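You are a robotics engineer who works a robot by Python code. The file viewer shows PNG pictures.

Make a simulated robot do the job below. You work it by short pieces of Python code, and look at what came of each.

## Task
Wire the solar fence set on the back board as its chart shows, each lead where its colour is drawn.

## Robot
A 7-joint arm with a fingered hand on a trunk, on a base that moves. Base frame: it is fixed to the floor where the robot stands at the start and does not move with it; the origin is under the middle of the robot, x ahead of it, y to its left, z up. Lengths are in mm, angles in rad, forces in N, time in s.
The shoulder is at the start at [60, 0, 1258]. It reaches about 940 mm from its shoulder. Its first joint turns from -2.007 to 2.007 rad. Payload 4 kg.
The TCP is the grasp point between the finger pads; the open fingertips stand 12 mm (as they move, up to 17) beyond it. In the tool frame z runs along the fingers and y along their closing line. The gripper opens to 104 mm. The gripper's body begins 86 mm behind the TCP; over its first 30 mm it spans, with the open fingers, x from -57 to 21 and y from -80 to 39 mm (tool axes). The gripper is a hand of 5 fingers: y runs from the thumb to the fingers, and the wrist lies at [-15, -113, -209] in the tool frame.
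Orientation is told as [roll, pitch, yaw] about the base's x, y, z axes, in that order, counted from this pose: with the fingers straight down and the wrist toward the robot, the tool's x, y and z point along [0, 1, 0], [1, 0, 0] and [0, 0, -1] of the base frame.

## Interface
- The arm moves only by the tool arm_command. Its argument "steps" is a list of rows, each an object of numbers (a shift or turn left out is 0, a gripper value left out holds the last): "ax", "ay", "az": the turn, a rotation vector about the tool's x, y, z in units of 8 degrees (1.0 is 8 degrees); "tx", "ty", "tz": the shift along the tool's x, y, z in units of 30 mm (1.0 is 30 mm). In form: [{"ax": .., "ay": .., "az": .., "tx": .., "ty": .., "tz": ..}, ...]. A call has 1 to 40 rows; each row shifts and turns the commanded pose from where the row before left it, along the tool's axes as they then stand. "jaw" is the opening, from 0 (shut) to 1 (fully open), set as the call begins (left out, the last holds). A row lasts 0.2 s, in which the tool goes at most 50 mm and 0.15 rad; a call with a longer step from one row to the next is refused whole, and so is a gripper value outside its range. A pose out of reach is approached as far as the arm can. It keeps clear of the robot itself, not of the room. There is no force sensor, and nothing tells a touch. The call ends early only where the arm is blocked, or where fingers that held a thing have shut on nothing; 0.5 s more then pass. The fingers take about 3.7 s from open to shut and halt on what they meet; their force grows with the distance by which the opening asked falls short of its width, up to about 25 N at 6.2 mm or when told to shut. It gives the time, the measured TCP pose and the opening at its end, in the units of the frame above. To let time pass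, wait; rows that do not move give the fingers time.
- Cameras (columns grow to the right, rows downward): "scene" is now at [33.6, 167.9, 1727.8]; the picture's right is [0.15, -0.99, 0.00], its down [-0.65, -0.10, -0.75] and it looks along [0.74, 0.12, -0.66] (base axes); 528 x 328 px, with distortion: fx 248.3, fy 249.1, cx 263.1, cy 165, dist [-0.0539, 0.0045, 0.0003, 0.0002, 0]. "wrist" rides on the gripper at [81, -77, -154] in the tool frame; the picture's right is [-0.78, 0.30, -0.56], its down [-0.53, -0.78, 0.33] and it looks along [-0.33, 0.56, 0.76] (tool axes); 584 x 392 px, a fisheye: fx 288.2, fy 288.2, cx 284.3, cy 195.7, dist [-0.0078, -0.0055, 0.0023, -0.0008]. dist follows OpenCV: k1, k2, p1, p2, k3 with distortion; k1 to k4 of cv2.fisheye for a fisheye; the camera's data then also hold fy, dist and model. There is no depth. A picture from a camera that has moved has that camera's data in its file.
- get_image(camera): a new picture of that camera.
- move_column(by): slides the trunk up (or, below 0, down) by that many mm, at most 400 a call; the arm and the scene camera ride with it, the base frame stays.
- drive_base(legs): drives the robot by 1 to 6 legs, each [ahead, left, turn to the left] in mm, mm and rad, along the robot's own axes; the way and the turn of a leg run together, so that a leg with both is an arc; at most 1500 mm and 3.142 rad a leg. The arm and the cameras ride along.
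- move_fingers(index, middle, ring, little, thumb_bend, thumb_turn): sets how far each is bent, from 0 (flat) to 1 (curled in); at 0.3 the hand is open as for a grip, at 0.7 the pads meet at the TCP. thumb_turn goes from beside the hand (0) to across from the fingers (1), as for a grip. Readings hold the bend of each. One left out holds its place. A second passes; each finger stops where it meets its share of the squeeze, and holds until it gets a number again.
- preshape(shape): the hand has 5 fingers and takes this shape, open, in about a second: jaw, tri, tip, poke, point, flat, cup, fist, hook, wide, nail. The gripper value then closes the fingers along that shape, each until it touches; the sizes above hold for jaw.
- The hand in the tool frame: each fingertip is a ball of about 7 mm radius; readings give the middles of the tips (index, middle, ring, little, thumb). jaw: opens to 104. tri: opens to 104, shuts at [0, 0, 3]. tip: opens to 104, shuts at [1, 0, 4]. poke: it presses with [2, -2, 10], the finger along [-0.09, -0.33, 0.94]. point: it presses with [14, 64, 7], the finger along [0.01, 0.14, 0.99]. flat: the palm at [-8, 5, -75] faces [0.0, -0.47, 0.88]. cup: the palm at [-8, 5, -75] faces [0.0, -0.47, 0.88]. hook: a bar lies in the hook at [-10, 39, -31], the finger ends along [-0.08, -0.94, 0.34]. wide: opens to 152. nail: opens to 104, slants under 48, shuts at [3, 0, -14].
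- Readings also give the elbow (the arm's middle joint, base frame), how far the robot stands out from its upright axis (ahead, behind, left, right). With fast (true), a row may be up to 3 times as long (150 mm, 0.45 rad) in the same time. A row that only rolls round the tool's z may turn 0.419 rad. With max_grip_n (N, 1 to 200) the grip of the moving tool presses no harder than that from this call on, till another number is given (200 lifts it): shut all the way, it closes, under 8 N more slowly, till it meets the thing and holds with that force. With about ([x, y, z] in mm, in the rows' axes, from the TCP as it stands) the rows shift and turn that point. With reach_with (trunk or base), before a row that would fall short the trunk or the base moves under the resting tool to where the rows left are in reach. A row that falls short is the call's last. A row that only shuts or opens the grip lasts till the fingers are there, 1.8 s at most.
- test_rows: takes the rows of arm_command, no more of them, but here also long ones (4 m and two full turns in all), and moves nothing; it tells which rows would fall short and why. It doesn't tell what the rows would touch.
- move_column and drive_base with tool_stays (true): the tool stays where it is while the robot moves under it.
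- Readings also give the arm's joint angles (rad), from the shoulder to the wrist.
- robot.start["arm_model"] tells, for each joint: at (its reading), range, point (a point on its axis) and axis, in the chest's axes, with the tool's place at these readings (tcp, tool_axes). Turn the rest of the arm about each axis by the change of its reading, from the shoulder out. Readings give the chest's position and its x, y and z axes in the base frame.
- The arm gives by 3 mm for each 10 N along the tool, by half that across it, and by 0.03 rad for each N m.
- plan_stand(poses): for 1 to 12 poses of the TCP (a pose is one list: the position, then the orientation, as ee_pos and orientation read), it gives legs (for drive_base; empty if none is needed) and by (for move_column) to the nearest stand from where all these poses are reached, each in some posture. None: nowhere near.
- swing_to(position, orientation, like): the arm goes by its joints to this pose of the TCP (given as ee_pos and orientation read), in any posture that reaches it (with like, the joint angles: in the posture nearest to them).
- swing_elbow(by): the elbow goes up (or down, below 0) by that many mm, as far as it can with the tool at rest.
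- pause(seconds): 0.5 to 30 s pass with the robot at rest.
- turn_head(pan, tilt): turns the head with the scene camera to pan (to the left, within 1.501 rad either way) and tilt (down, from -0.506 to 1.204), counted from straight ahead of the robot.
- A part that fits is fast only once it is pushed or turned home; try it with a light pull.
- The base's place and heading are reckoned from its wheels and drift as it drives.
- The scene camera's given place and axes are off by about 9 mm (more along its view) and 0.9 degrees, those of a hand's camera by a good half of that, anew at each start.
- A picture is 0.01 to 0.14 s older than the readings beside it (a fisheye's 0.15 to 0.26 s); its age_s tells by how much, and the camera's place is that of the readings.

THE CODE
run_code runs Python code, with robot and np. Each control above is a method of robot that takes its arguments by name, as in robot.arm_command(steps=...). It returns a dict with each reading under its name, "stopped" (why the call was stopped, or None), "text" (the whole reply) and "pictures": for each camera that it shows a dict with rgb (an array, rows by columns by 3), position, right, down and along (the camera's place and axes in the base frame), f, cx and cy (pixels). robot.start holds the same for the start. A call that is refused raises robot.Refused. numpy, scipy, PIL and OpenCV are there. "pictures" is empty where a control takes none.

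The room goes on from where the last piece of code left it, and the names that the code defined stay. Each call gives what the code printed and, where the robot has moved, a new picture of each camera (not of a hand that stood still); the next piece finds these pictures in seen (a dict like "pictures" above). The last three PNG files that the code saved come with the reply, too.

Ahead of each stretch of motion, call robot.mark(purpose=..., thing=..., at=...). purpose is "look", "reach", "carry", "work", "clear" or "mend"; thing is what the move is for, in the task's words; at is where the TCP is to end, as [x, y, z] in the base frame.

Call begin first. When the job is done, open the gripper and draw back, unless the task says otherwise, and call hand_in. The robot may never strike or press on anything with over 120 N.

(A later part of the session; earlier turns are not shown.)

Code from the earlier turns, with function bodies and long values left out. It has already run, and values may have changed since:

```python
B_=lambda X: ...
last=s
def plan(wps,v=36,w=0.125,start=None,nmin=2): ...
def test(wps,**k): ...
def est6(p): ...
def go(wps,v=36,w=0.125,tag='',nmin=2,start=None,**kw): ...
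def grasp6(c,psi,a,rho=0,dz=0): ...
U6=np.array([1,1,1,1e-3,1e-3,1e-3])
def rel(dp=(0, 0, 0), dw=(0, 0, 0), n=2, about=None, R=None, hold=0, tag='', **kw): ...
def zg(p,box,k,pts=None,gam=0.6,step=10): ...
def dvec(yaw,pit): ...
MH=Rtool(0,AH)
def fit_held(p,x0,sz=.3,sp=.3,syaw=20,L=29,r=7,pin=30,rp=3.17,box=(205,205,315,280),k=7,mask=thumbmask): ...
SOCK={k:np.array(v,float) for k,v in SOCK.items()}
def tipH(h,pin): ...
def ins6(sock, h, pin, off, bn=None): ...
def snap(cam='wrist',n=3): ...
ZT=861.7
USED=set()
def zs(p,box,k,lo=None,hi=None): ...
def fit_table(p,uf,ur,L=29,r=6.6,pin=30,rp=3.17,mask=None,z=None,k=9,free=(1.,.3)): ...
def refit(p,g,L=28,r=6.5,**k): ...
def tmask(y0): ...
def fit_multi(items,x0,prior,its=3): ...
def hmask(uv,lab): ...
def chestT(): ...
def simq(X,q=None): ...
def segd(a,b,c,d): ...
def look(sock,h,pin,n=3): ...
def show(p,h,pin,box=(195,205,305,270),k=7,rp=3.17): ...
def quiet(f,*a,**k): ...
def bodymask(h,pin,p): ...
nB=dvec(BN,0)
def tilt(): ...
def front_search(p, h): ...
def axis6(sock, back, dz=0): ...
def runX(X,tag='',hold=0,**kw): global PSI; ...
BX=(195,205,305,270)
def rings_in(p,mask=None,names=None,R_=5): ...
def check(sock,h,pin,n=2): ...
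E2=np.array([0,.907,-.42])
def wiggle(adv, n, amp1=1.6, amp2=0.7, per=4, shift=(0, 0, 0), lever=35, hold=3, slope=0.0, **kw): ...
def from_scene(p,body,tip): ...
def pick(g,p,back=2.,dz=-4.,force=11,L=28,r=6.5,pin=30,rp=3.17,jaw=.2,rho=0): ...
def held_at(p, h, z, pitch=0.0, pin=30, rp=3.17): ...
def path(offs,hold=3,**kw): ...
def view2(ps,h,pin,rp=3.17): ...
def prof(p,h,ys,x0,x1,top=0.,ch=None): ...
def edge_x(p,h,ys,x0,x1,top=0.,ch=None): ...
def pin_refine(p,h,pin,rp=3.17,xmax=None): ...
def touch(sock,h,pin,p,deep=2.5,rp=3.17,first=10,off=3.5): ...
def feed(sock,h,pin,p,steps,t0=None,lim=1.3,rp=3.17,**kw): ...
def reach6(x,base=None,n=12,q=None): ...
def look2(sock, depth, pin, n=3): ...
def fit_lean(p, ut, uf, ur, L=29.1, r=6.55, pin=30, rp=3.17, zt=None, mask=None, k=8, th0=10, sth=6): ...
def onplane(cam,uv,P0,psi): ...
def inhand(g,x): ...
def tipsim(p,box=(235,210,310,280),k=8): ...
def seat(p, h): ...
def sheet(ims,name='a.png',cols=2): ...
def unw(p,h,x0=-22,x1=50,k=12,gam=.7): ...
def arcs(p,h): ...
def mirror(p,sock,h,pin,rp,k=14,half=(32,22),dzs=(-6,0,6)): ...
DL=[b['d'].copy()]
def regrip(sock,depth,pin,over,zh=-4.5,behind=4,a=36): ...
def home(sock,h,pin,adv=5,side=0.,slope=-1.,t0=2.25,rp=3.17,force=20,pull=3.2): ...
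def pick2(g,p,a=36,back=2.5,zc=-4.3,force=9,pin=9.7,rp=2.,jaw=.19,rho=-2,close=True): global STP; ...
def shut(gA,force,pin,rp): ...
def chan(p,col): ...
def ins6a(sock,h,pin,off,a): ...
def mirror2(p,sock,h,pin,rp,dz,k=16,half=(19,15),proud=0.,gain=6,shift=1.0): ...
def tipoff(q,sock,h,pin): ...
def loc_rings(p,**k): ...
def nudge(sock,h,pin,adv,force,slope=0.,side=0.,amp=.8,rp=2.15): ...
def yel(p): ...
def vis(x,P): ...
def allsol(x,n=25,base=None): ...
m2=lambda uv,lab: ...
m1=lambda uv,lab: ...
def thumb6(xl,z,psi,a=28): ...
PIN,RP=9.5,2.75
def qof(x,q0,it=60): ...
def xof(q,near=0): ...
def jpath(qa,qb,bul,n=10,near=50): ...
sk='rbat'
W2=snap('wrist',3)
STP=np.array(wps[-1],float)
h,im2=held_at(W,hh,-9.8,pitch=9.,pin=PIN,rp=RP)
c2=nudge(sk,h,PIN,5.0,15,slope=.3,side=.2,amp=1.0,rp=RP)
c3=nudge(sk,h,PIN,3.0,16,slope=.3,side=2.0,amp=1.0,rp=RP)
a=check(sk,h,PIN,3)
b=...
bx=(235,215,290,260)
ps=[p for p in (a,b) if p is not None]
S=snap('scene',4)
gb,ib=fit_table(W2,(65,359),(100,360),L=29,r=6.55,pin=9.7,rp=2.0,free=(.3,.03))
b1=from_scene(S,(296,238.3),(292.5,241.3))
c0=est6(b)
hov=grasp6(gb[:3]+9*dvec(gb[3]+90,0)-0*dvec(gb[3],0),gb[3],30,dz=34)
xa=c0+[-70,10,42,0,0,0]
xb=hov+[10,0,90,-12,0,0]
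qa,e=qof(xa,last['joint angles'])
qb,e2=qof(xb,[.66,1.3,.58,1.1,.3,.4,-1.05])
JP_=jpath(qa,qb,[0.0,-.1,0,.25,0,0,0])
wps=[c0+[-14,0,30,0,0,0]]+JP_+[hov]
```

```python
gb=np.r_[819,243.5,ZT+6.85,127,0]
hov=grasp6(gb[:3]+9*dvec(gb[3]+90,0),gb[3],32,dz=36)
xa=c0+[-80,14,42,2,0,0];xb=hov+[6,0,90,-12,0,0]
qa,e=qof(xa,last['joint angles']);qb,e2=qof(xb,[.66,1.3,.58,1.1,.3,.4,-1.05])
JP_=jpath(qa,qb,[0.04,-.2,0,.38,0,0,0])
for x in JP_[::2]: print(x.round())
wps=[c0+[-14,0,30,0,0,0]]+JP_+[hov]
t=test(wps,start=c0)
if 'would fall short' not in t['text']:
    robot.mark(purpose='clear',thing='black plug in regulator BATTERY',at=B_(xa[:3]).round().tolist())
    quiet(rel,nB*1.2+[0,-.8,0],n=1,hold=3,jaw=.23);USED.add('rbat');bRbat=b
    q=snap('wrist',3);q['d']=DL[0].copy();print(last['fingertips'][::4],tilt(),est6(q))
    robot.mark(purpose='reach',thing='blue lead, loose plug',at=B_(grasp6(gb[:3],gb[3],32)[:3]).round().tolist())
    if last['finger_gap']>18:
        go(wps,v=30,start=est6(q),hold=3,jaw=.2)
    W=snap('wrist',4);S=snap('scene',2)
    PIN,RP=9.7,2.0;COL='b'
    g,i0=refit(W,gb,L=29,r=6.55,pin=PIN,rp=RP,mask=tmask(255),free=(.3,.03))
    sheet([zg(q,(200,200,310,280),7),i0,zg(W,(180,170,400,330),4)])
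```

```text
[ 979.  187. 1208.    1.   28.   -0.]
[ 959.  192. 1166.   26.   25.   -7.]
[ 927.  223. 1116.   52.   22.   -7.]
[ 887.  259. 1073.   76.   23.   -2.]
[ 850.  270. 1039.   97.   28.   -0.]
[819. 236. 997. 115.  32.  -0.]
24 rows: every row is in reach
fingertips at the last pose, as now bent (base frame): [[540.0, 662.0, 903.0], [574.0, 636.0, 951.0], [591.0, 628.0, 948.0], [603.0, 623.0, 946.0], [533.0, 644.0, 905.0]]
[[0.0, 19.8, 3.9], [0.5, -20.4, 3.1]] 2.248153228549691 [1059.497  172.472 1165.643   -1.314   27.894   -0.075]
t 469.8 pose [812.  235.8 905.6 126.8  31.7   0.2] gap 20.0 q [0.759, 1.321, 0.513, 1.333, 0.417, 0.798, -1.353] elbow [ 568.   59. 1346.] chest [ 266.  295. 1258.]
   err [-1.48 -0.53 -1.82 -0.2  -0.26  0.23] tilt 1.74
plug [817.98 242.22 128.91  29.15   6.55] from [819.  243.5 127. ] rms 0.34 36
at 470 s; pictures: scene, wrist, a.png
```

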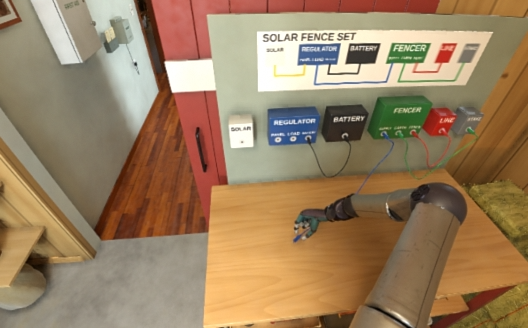

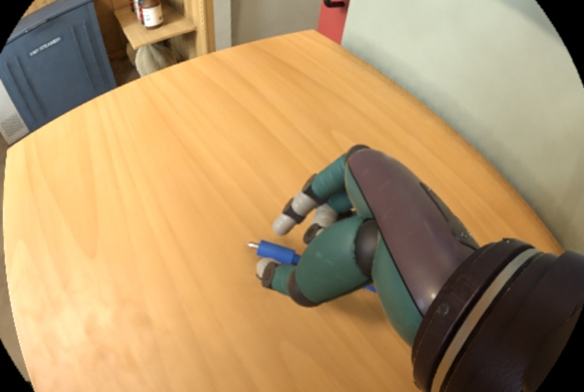

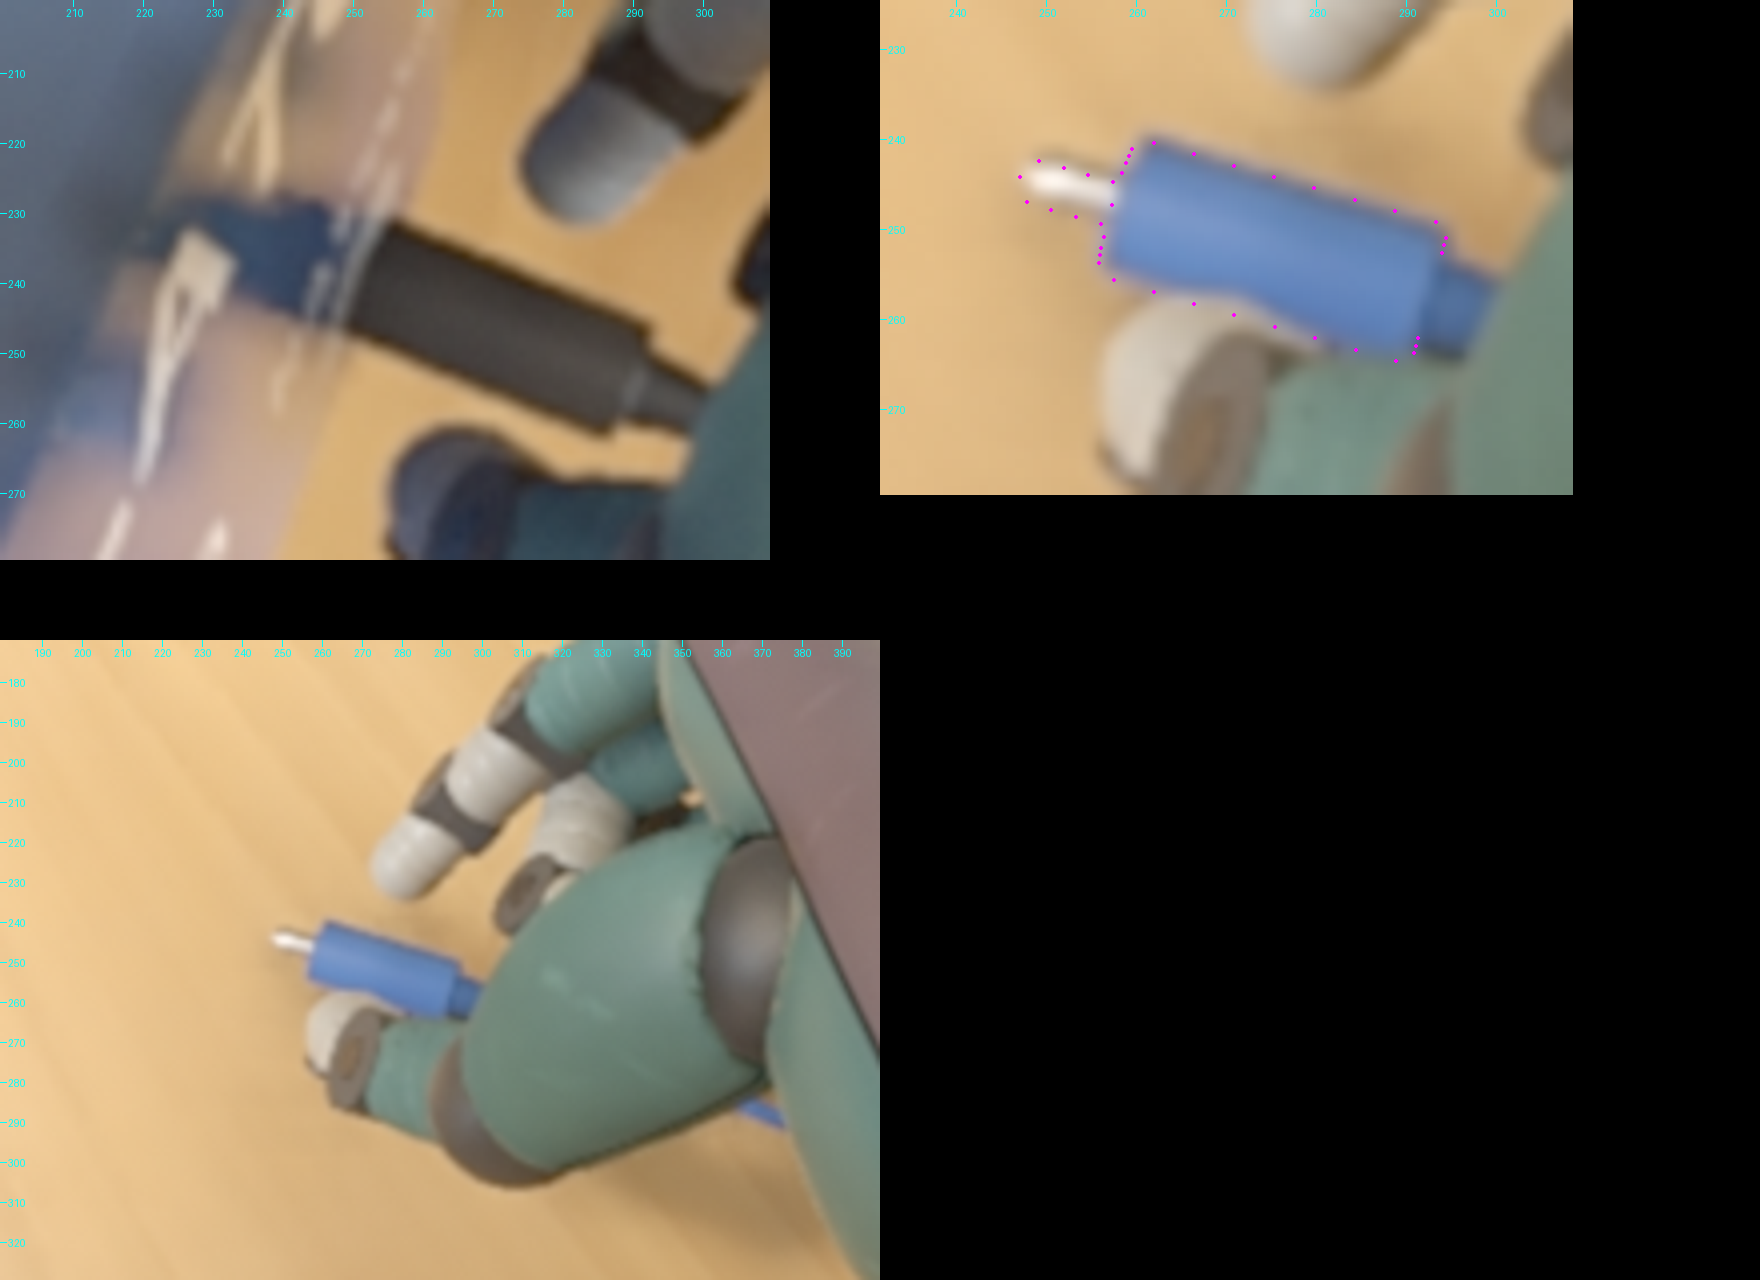

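```python
COL='k'
g,i0=refit(W,g,L=29,r=6.55,pin=PIN,rp=RP,mask=tmask(254),free=(.3,.03))
Wa,Wb,h=pick2(g,W,a=31,back=3.0,zc=-1.6,force=4,pin=PIN,rp=RP,jaw=.17)
```

```text
plug [818.62 241.96 126.83  29.55   6.55] from [818.  242.2 128.9] rms 0.17 36
t 472.1 pose [822.4 237.8 873.7 126.9  31.   -2.1] gap 16.6 q [0.757, 1.426, 0.531, 1.257, 0.414, 0.78, -1.414] elbow [ 574.   54. 1310.] chest [ 266.  295. 1258.]
   err [ 0.46 -0.03  3.68  0.03 -0.   -0.12] tilt 1.27
plug [818.91 243.91 127.85  28.29   6.62] from [818.6 242.  126.8] rms 0.26 47
in hand before closing [ 7.5 -0.8 -4.9  1.   5.1] [[0.3, 16.9, 4.6], [1.2, -16.4, 3.2]]
[821.936 237.528 873.677 126.9    30.926  -2.125] 1.2724911822712077
held [ 6.64  1.34 -2.76  0.37  5.12 29.07  6.54] rms 0.26 41 tip [30.74  1.5  -0.6 ]
seat -1.9 sep 24.4 along -4.2 skew 0.5
473.4 [0.67, 0.97, 0.99, 1.0, 0.67, 1.0] 8.1 [[2.4, -11.1, -3.2], [2.3, 13.2, -1.3]]
at 473 s; pictures: scene, wrist, a.png
```

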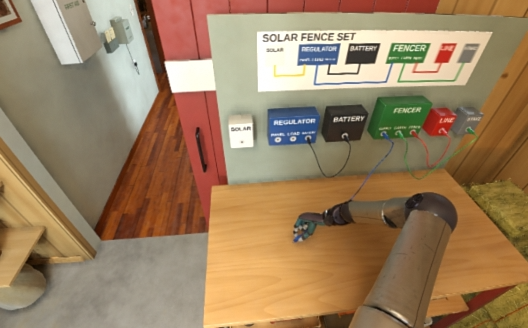

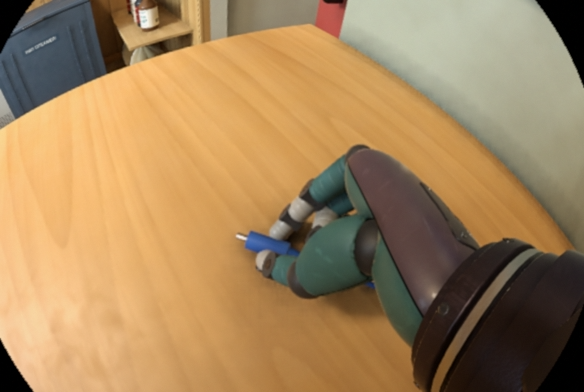

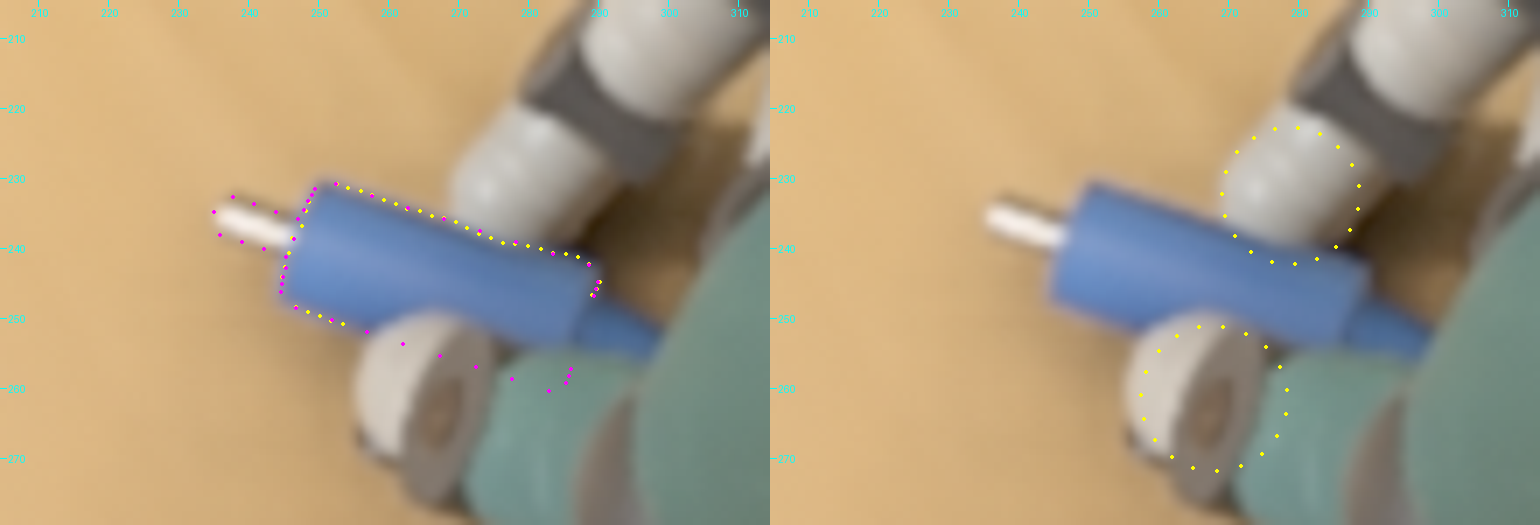

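```python
sk='load'
robot.mark(purpose='carry',thing='blue lead, second plug to LOAD',at=B_(axis6(sk,25)[:3]).round().tolist())
N6=STP+[1,-1,22,-3,0,2]
go([N6],v=7,start=STP,hold=0);STP=N6
W1=snap('wrist',2)
quiet(rel,[0,0,0],n=1,hold=2,jaw=0.0,max_grip_n=10)
W2=snap('wrist',3)
ims=[]
for p in (W1,W2):
    hh,im=fit_held(p,h,L=29,r=6.55,pin=PIN,rp=RP,mask=hmask);seat(p,hh);ims+=[im,tipsim(p,(205,205,315,280),7)]
sheet(ims)
wps=[[880,232,960,80,28,0],[955,232,1090,25,32,0],[1024,230,1167,0,34,0]]
t=test(wps,v=22,w=.1,start=STP);print(simq(plan(wps,start=STP)))
```

```text
t 474.7 pose [822.8 237.8 891.7 123.9  31.2  -0.2] gap 8.2 q [0.759, 1.36, 0.525, 1.318, 0.433, 0.742, -1.354] elbow [ 570.   57. 1332.] chest [ 268.  294. 1258.]
   err [-0.18  0.97 -0.32  0.11  0.23 -0.17] tilt 1.8
held [ 6.34  1.28 -2.77  0.22  5.16 28.91  6.52] rms 0.32 40 tip [30.44  1.37 -0.59]
seat -2.4 sep 25.3 along -3.2 skew -0.5
474.7 [0.66, 0.97, 0.99, 1.0, 0.68, 1.0] 8.2 [[3.2, -11.8, -2.0], [3.0, 13.5, -3.0]]
held [ 6.48  1.25 -2.76  0.39  5.16 28.98  6.52] rms 0.29 41 tip [30.58  1.42 -0.59]
seat -3.6 sep 24.4 along -2.9 skew 4.5
475.5 [0.66, 0.99, 1.0, 1.0, 0.68, 1.0] 7.5 [[2.7, -11.8, -2.4], [4.4, 12.5, -1.4]]
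24 rows: every row is in reach
fingertips at the last pose, as now bent (base frame): [[730.0, 756.0, 1165.0], [688.0, 744.0, 1210.0], [672.0, 736.0, 1205.0], [661.0, 731.0, 1204.0], [718.0, 775.0, 1166.0]]
(array([ 0.45 ,  1.153,  1.16 ,  1.202,  1.256, -1.417, -0.602]), array([ 324.527,  288.157, 1258.493]), array([ 612.214,  148.051, 1400.262]), array([ 894.489,  343.452, 1332.071]))
at 476 s; pictures: scene, wrist, a.png
```

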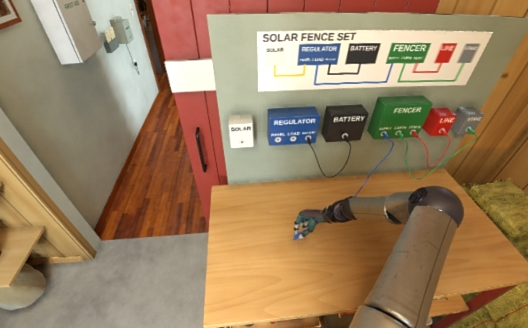

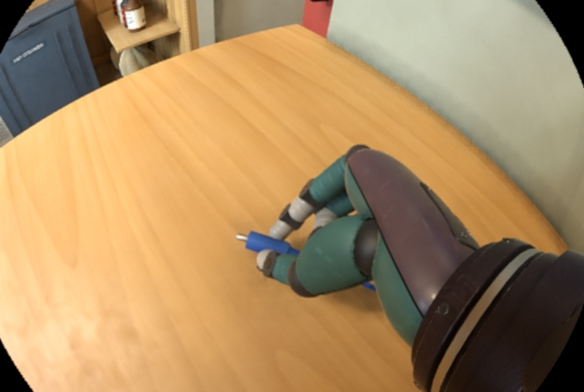

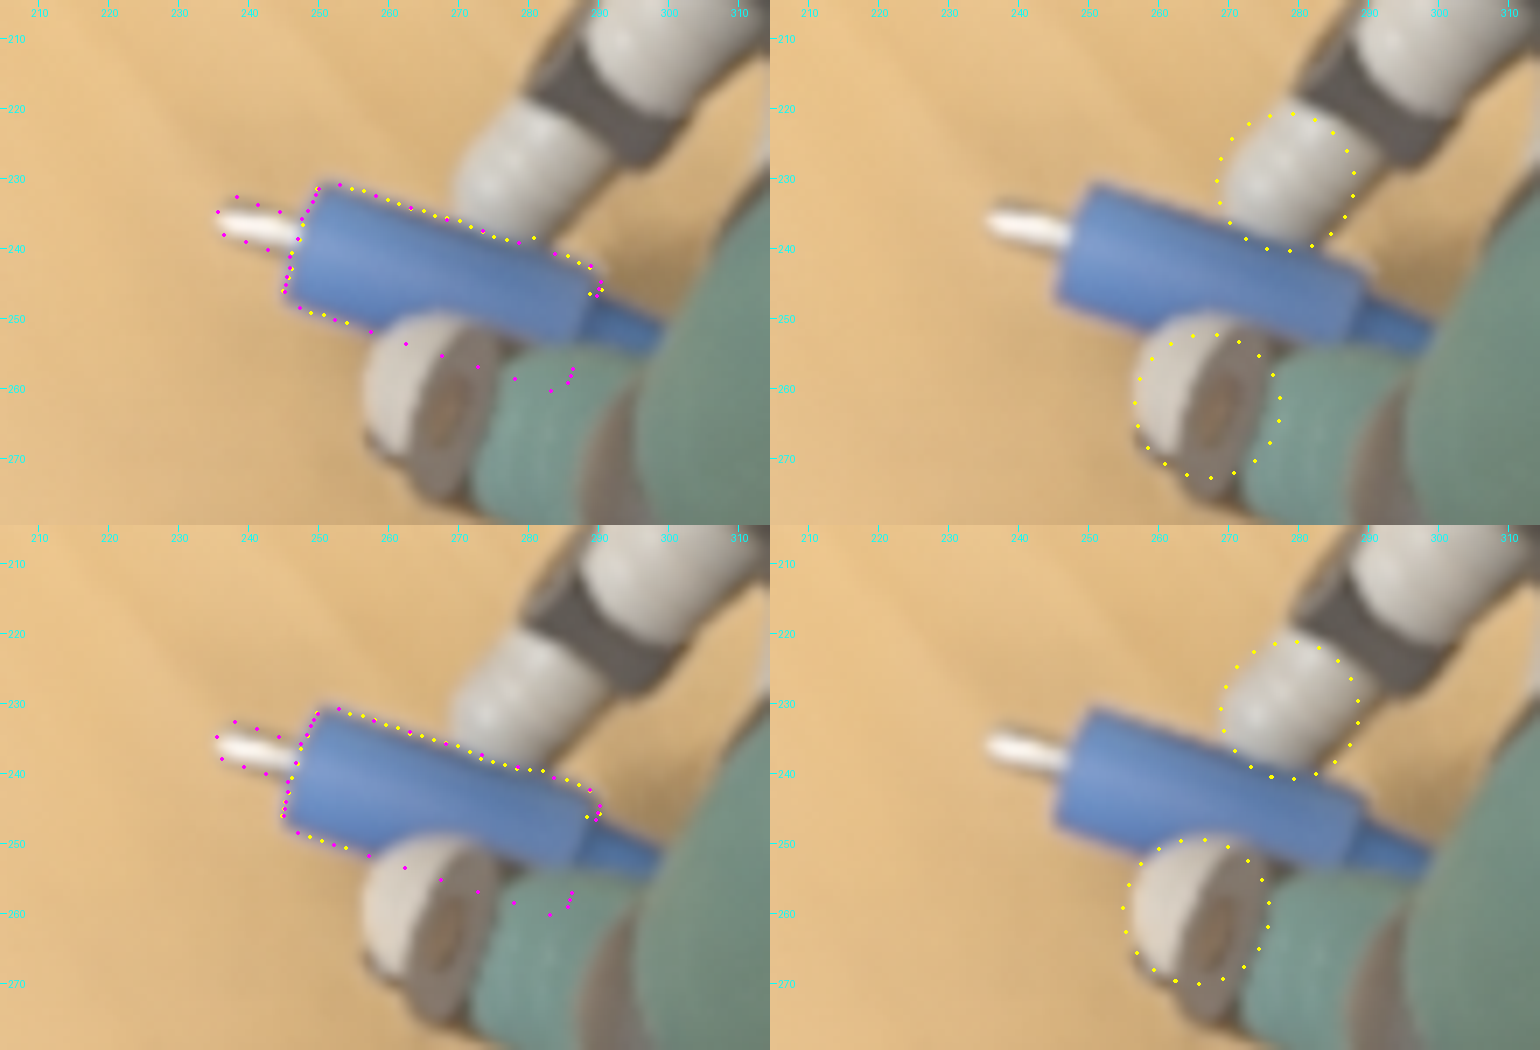

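```python
h=hh.copy()
wps=[[870,232,970,80,28,0],[945,236,1125,22,32,0],[1024,231,1168,-1,35,0]]
go(wps,v=22,w=.1,start=STP,hold=3);STP=np.array(wps[-1],float)
W=snap('wrist',4)
hh,im=fit_held(W,h,L=29,r=6.55,pin=PIN,rp=RP,mask=hmask);seat(W,hh)
h,im2=held_at(W,hh,-9.8,pitch=6.5,pin=PIN,rp=RP)
p=look(sk,h,PIN,n=8)
sheet([im,zg(p,(150,185,305,275),6),mirror(p,sk,h,PIN,RP)])
```

```text
t 481.5 pose [1022.8  231.5 1169.6   -0.9   35.2    0.3] gap 7.1 q [0.436, 1.114, 1.1, 1.211, 1.304, -1.382, -0.559] elbow [ 609.  160. 1414.] chest [ 267.  296. 1258.]
   err [-1.23  0.53  1.6   0.09  0.18  0.29] tilt 2.11
held [ 7.28  0.86 -2.8  -3.23  5.19 28.17  6.52] rms 0.16 41 tip [31.34 -0.5  -0.61]
seat -3.3 sep 24.4 along -3.6 skew 0.9
held [ 8.66 -2.29 -9.8  -2.55  6.5  29.43  6.76] rms 0.16 41 tip [32.93 -3.37 -7.03]
panel uv [178.42 303.14] v,z,r [ 289.43 1148.96   12.75] rms 0.11 48
load uv [210.91 231.46] v,z,r [ 226.76 1149.07   12.71] rms 0.11 48
d [ 3.39 -0.77 -0.41  1.63  0.55 -0.25]
to face [21.08  1.65 -1.38  3.07 -5.6  -0.45] [0.8, 11.8, 3.5] [2.7, -12.5, 3.7]
-6 [193.9 219.4]
0 [188.5 217.6]
6 [182.9 215.8]
at 482 s; pictures: scene, wrist, a.png
```

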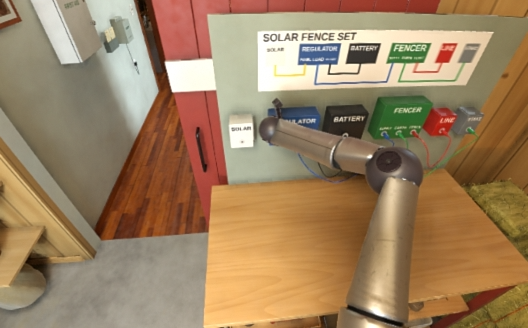

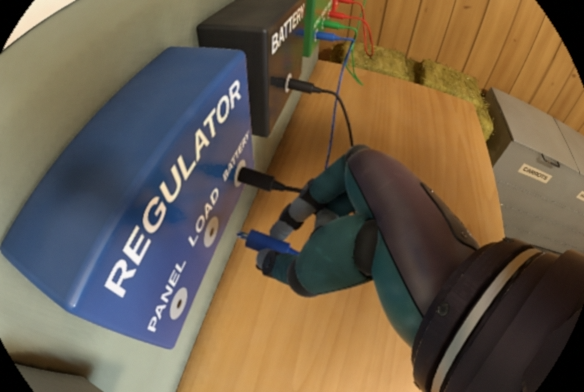

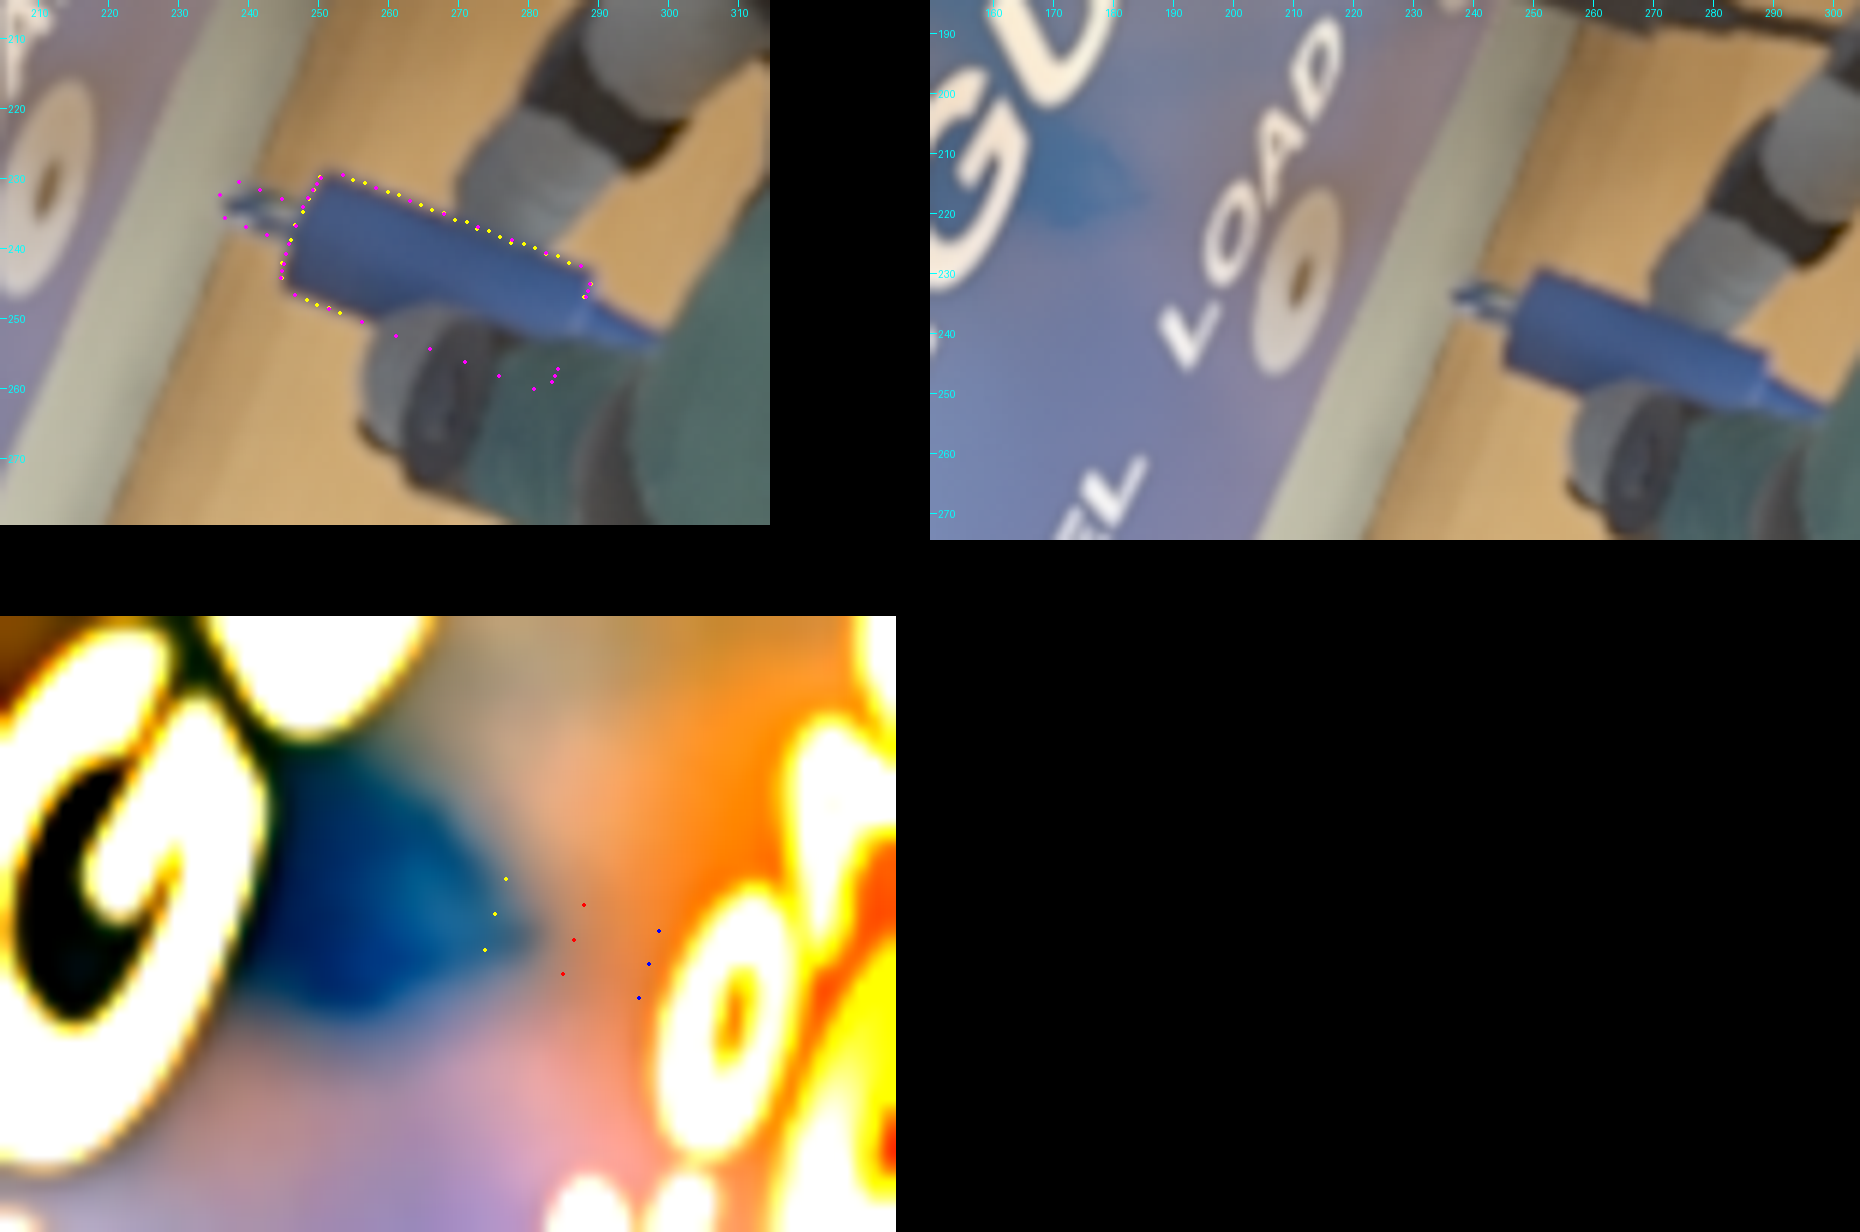

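```python
h,im2=held_at(W,hh,-9.8,pitch=11,pin=PIN,rp=RP)
robot.mark(purpose='work',thing='blue plug into LOAD socket',at=B_(ins6(SOCK[sk],h,PIN,-PIN)[:3]).round().tolist())
quiet(go,[ins6a(sk,h,PIN,11,32),ins6a(sk,h,PIN,3.5,30.5)],v=8,w=.05,start=est6(p),hold=3)
a=check(sk,h,PIN,4);T=tipoff(a,sk,h,PIN);print(a['d']/U6)
view2([a],h,PIN,RP)
```

```text
held [ 8.88 -2.35 -9.8  -0.44 11.   29.61  6.72] rms 0.18 42 tip [32.88 -2.54 -5.13]
t 483.0 to face [ 4.81 -0.03  2.4   0.06 -5.66 -0.13] slip -0.01 dy,dyaw [-0.    0.07] depth -4.82 tilt 2.25 7.1 [0.8, 11.8, 3.5] [2.7, -12.5, 3.7]
      in-picture offset 1.13
   tip vs socket [-3.85  0.01  0.73] across -0.3 along ray 0.67
[ 3.075  0.151 -0.65   1.628 -0.243 -0.323]
at 483 s; pictures: scene, wrist, a.png
```

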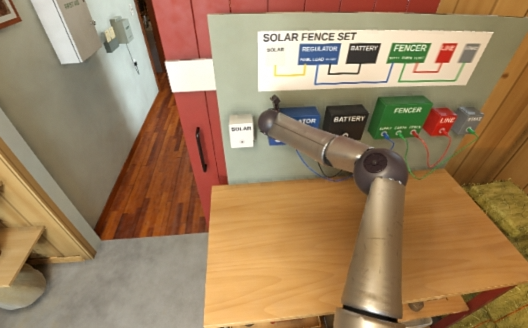

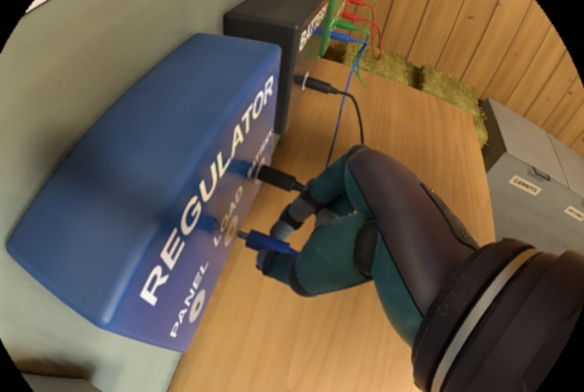

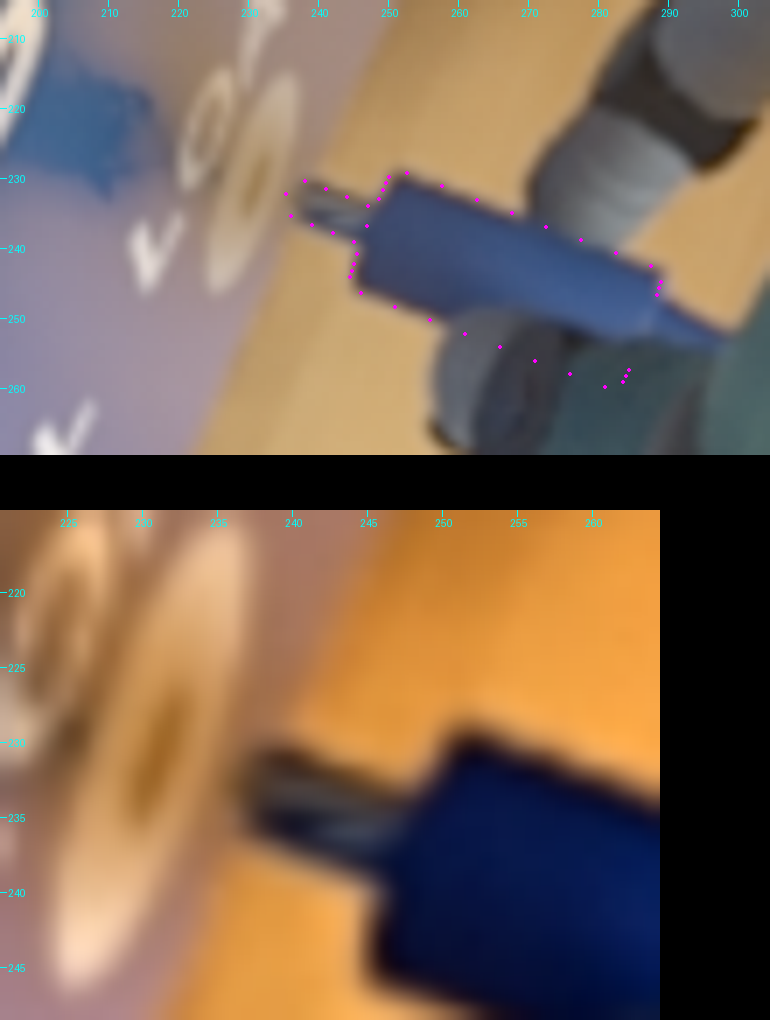

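```python
sh=np.r_[0.2*E2,0,0,0]
quiet(go,[ins6a(sk,h,PIN,2,30.5)+sh,ins6a(sk,h,PIN,-2.8,29)+sh],v=2.5,w=.05,start=est6(a),hold=3)
b=check(sk,h,PIN,4);T=tipoff(b,sk,h,PIN);seat(b,b['h'])
view2([a,b],h,PIN,RP)
```

```text
t 484.7 to face [-1.55  0.45  2.49 -0.01 -4.    0.14] slip -1.2 dy,dyaw [ 0.36 -0.6 ] depth 0.35 tilt 2.11 7.0 [0.8, 11.8, 3.5] [0.9, -12.0, 4.1]
      in-picture offset 1.05
   tip vs socket [ 2.27 -0.46 -0.26] across -0.31 along ray -0.43
seat -4.4 sep 23.8 along -3.3 skew -0.2
at 485 s; pictures: scene, wrist, a.png
```

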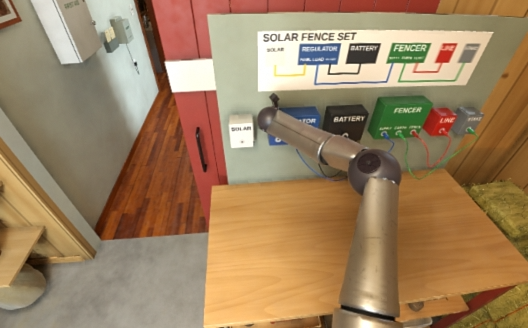

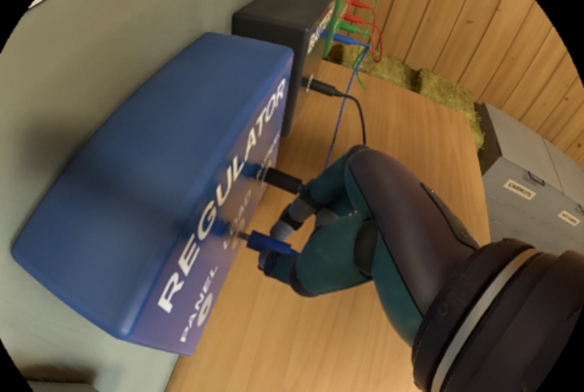

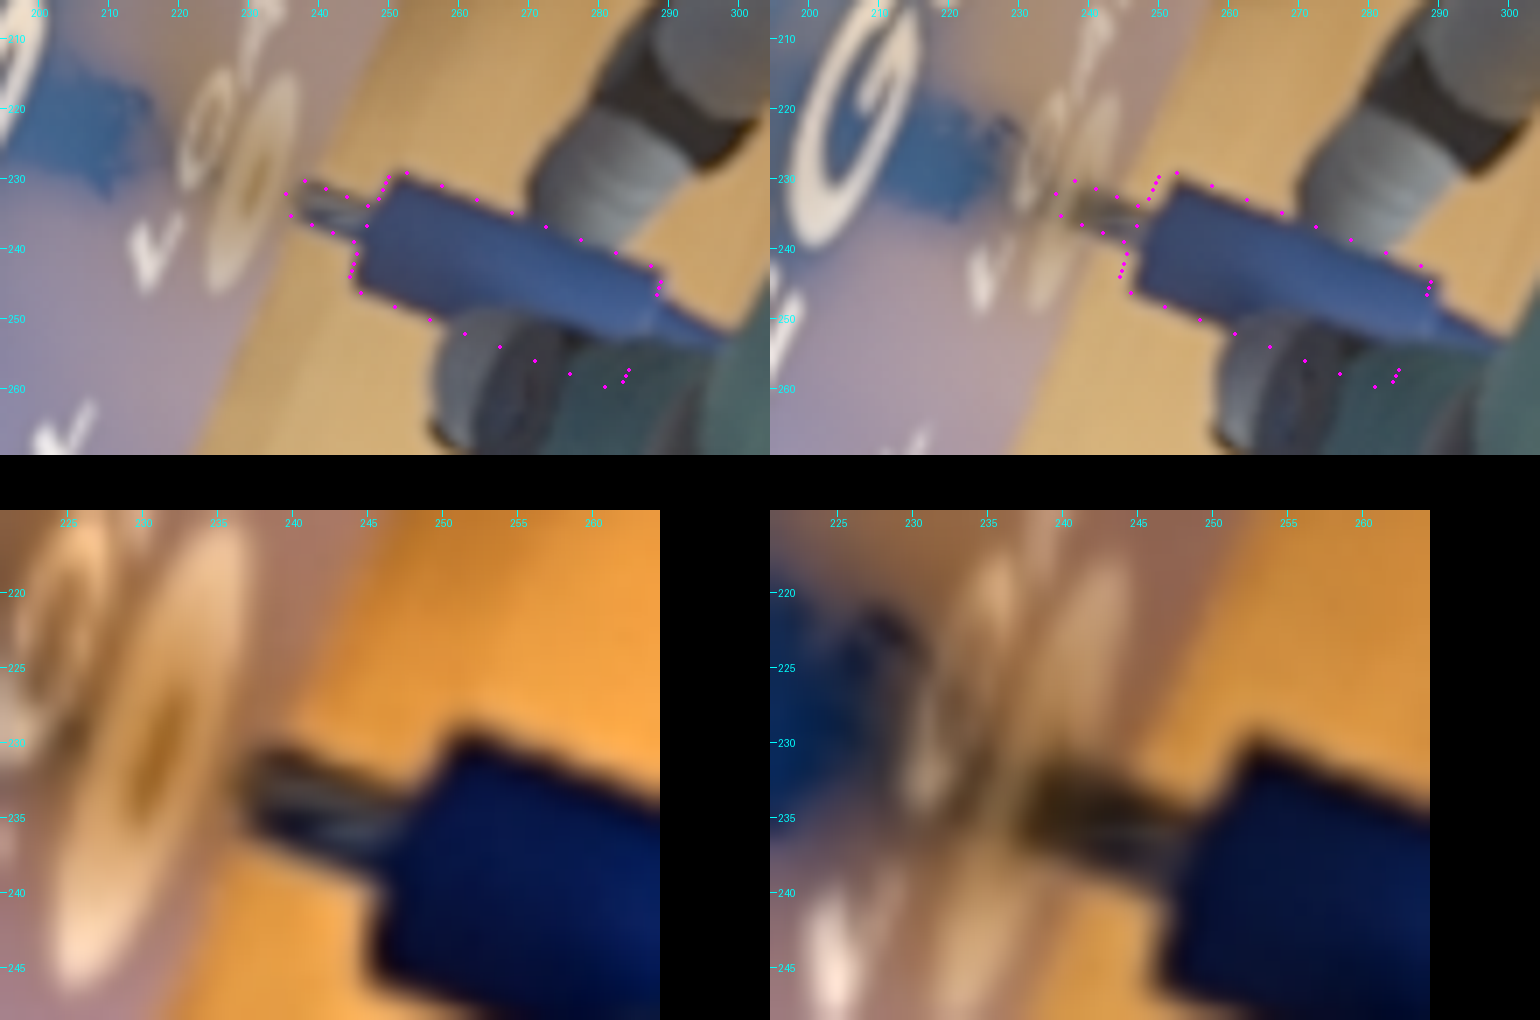

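```python
quiet(rel,nB*.2+.5*E2,[0,2.5,0],n=2,about=MH.T@tipH(h,PIN))
c1=nudge(sk,h,PIN,2.5,12,slope=-.4,side=.3,rp=RP);tipoff(c1,sk,h,PIN)
view2([b,c1],h,PIN,RP)
```

```text
t 487.0 to face [-3.87 -0.79  0.82  0.21 -1.11  0.01] slip -1.62 dy,dyaw [ 0.62 -2.45] depth 2.24 tilt 1.8 7.4 [0.7, 10.0, 3.3] [1.3, -11.2, 2.7]
      in-picture offset 1.79
seat -4.3 sep 21.2 along -3.1 skew -2.1
   tip vs socket [ 4.07  0.68 -0.21] across 0.7 along ray 0.09
at 487 s; pictures: scene, wrist, a.png
```

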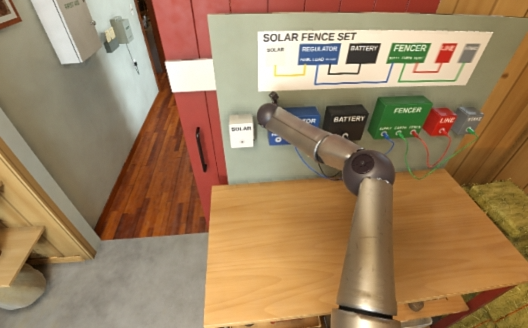

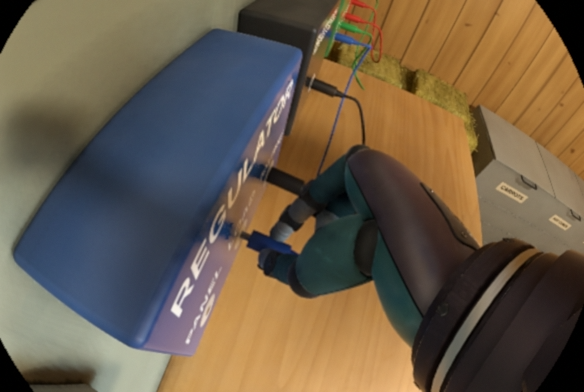

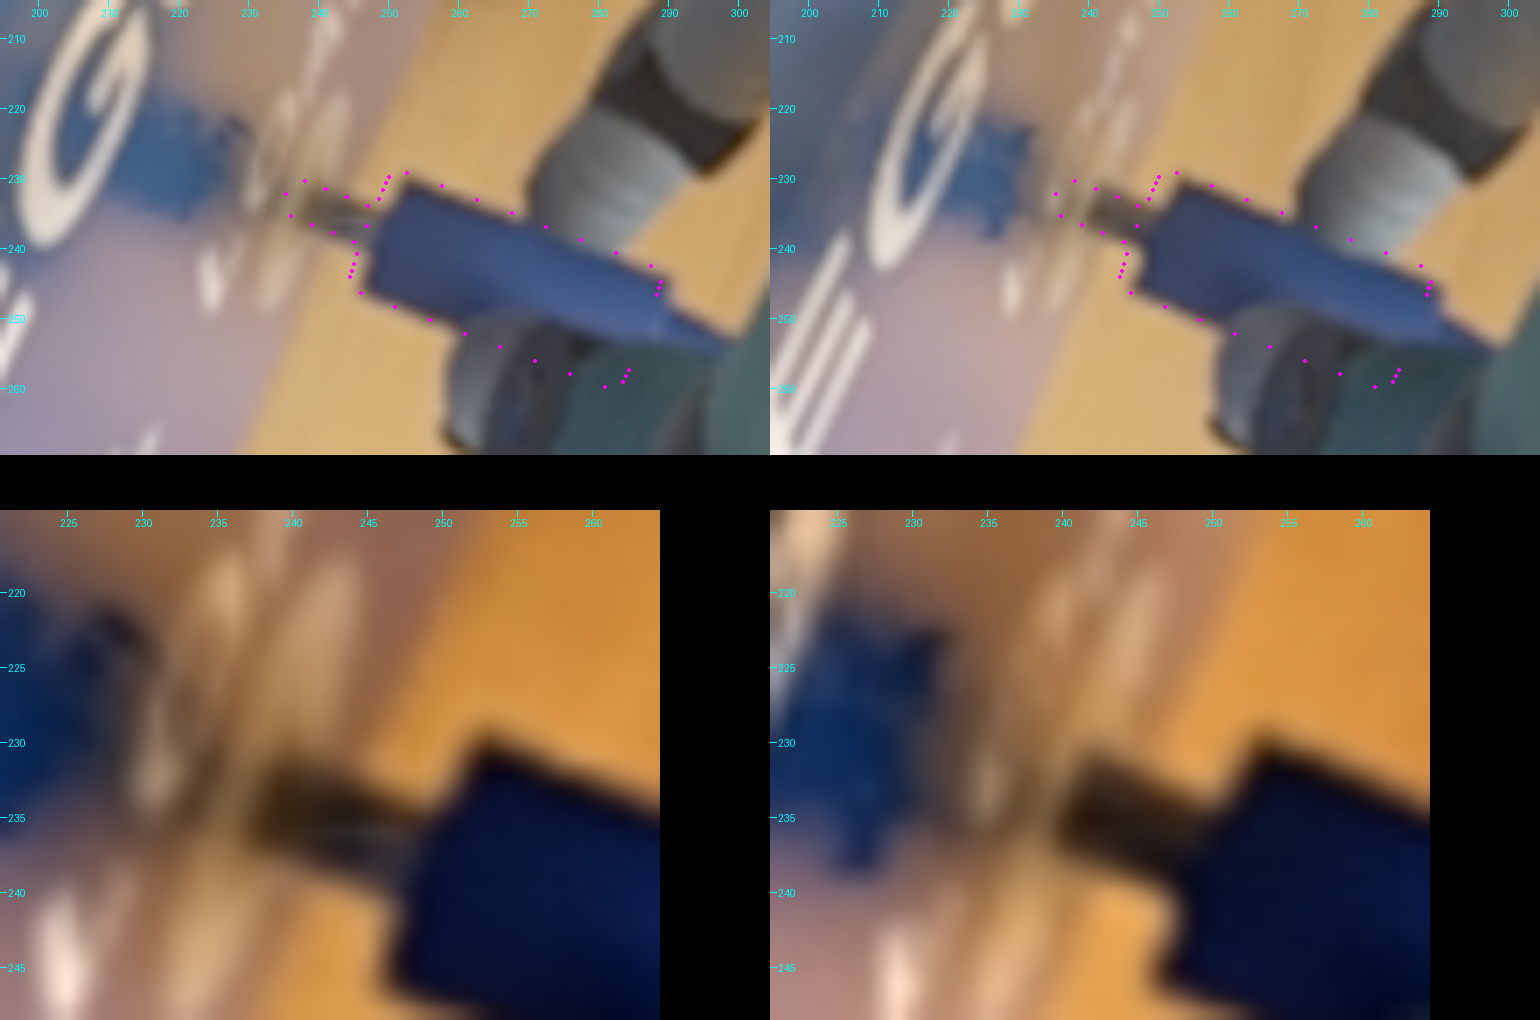

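```python
c2=nudge(sk,h,PIN,4.5,14,slope=-.3,side=-.3,amp=1.0,rp=RP);tipoff(c2,sk,h,PIN)
view2([c1,c2],h,PIN,RP)
```

```text
t 488.3 to face [-6.29  0.49  2.    0.08 -1.22  0.26] slip -3.04 dy,dyaw [ 0.58 -2.07] depth 3.25 tilt 1.03 6.6 [0.7, 10.0, 3.3] [0.1, -11.3, 2.9]
      in-picture offset 1.01
seat -4.0 sep 21.3 along -2.3 skew -4.4
   tip vs socket [ 6.52 -0.58 -1.32] across 0.03 along ray -1.45
at 488 s; pictures: scene, wrist, a.png
```

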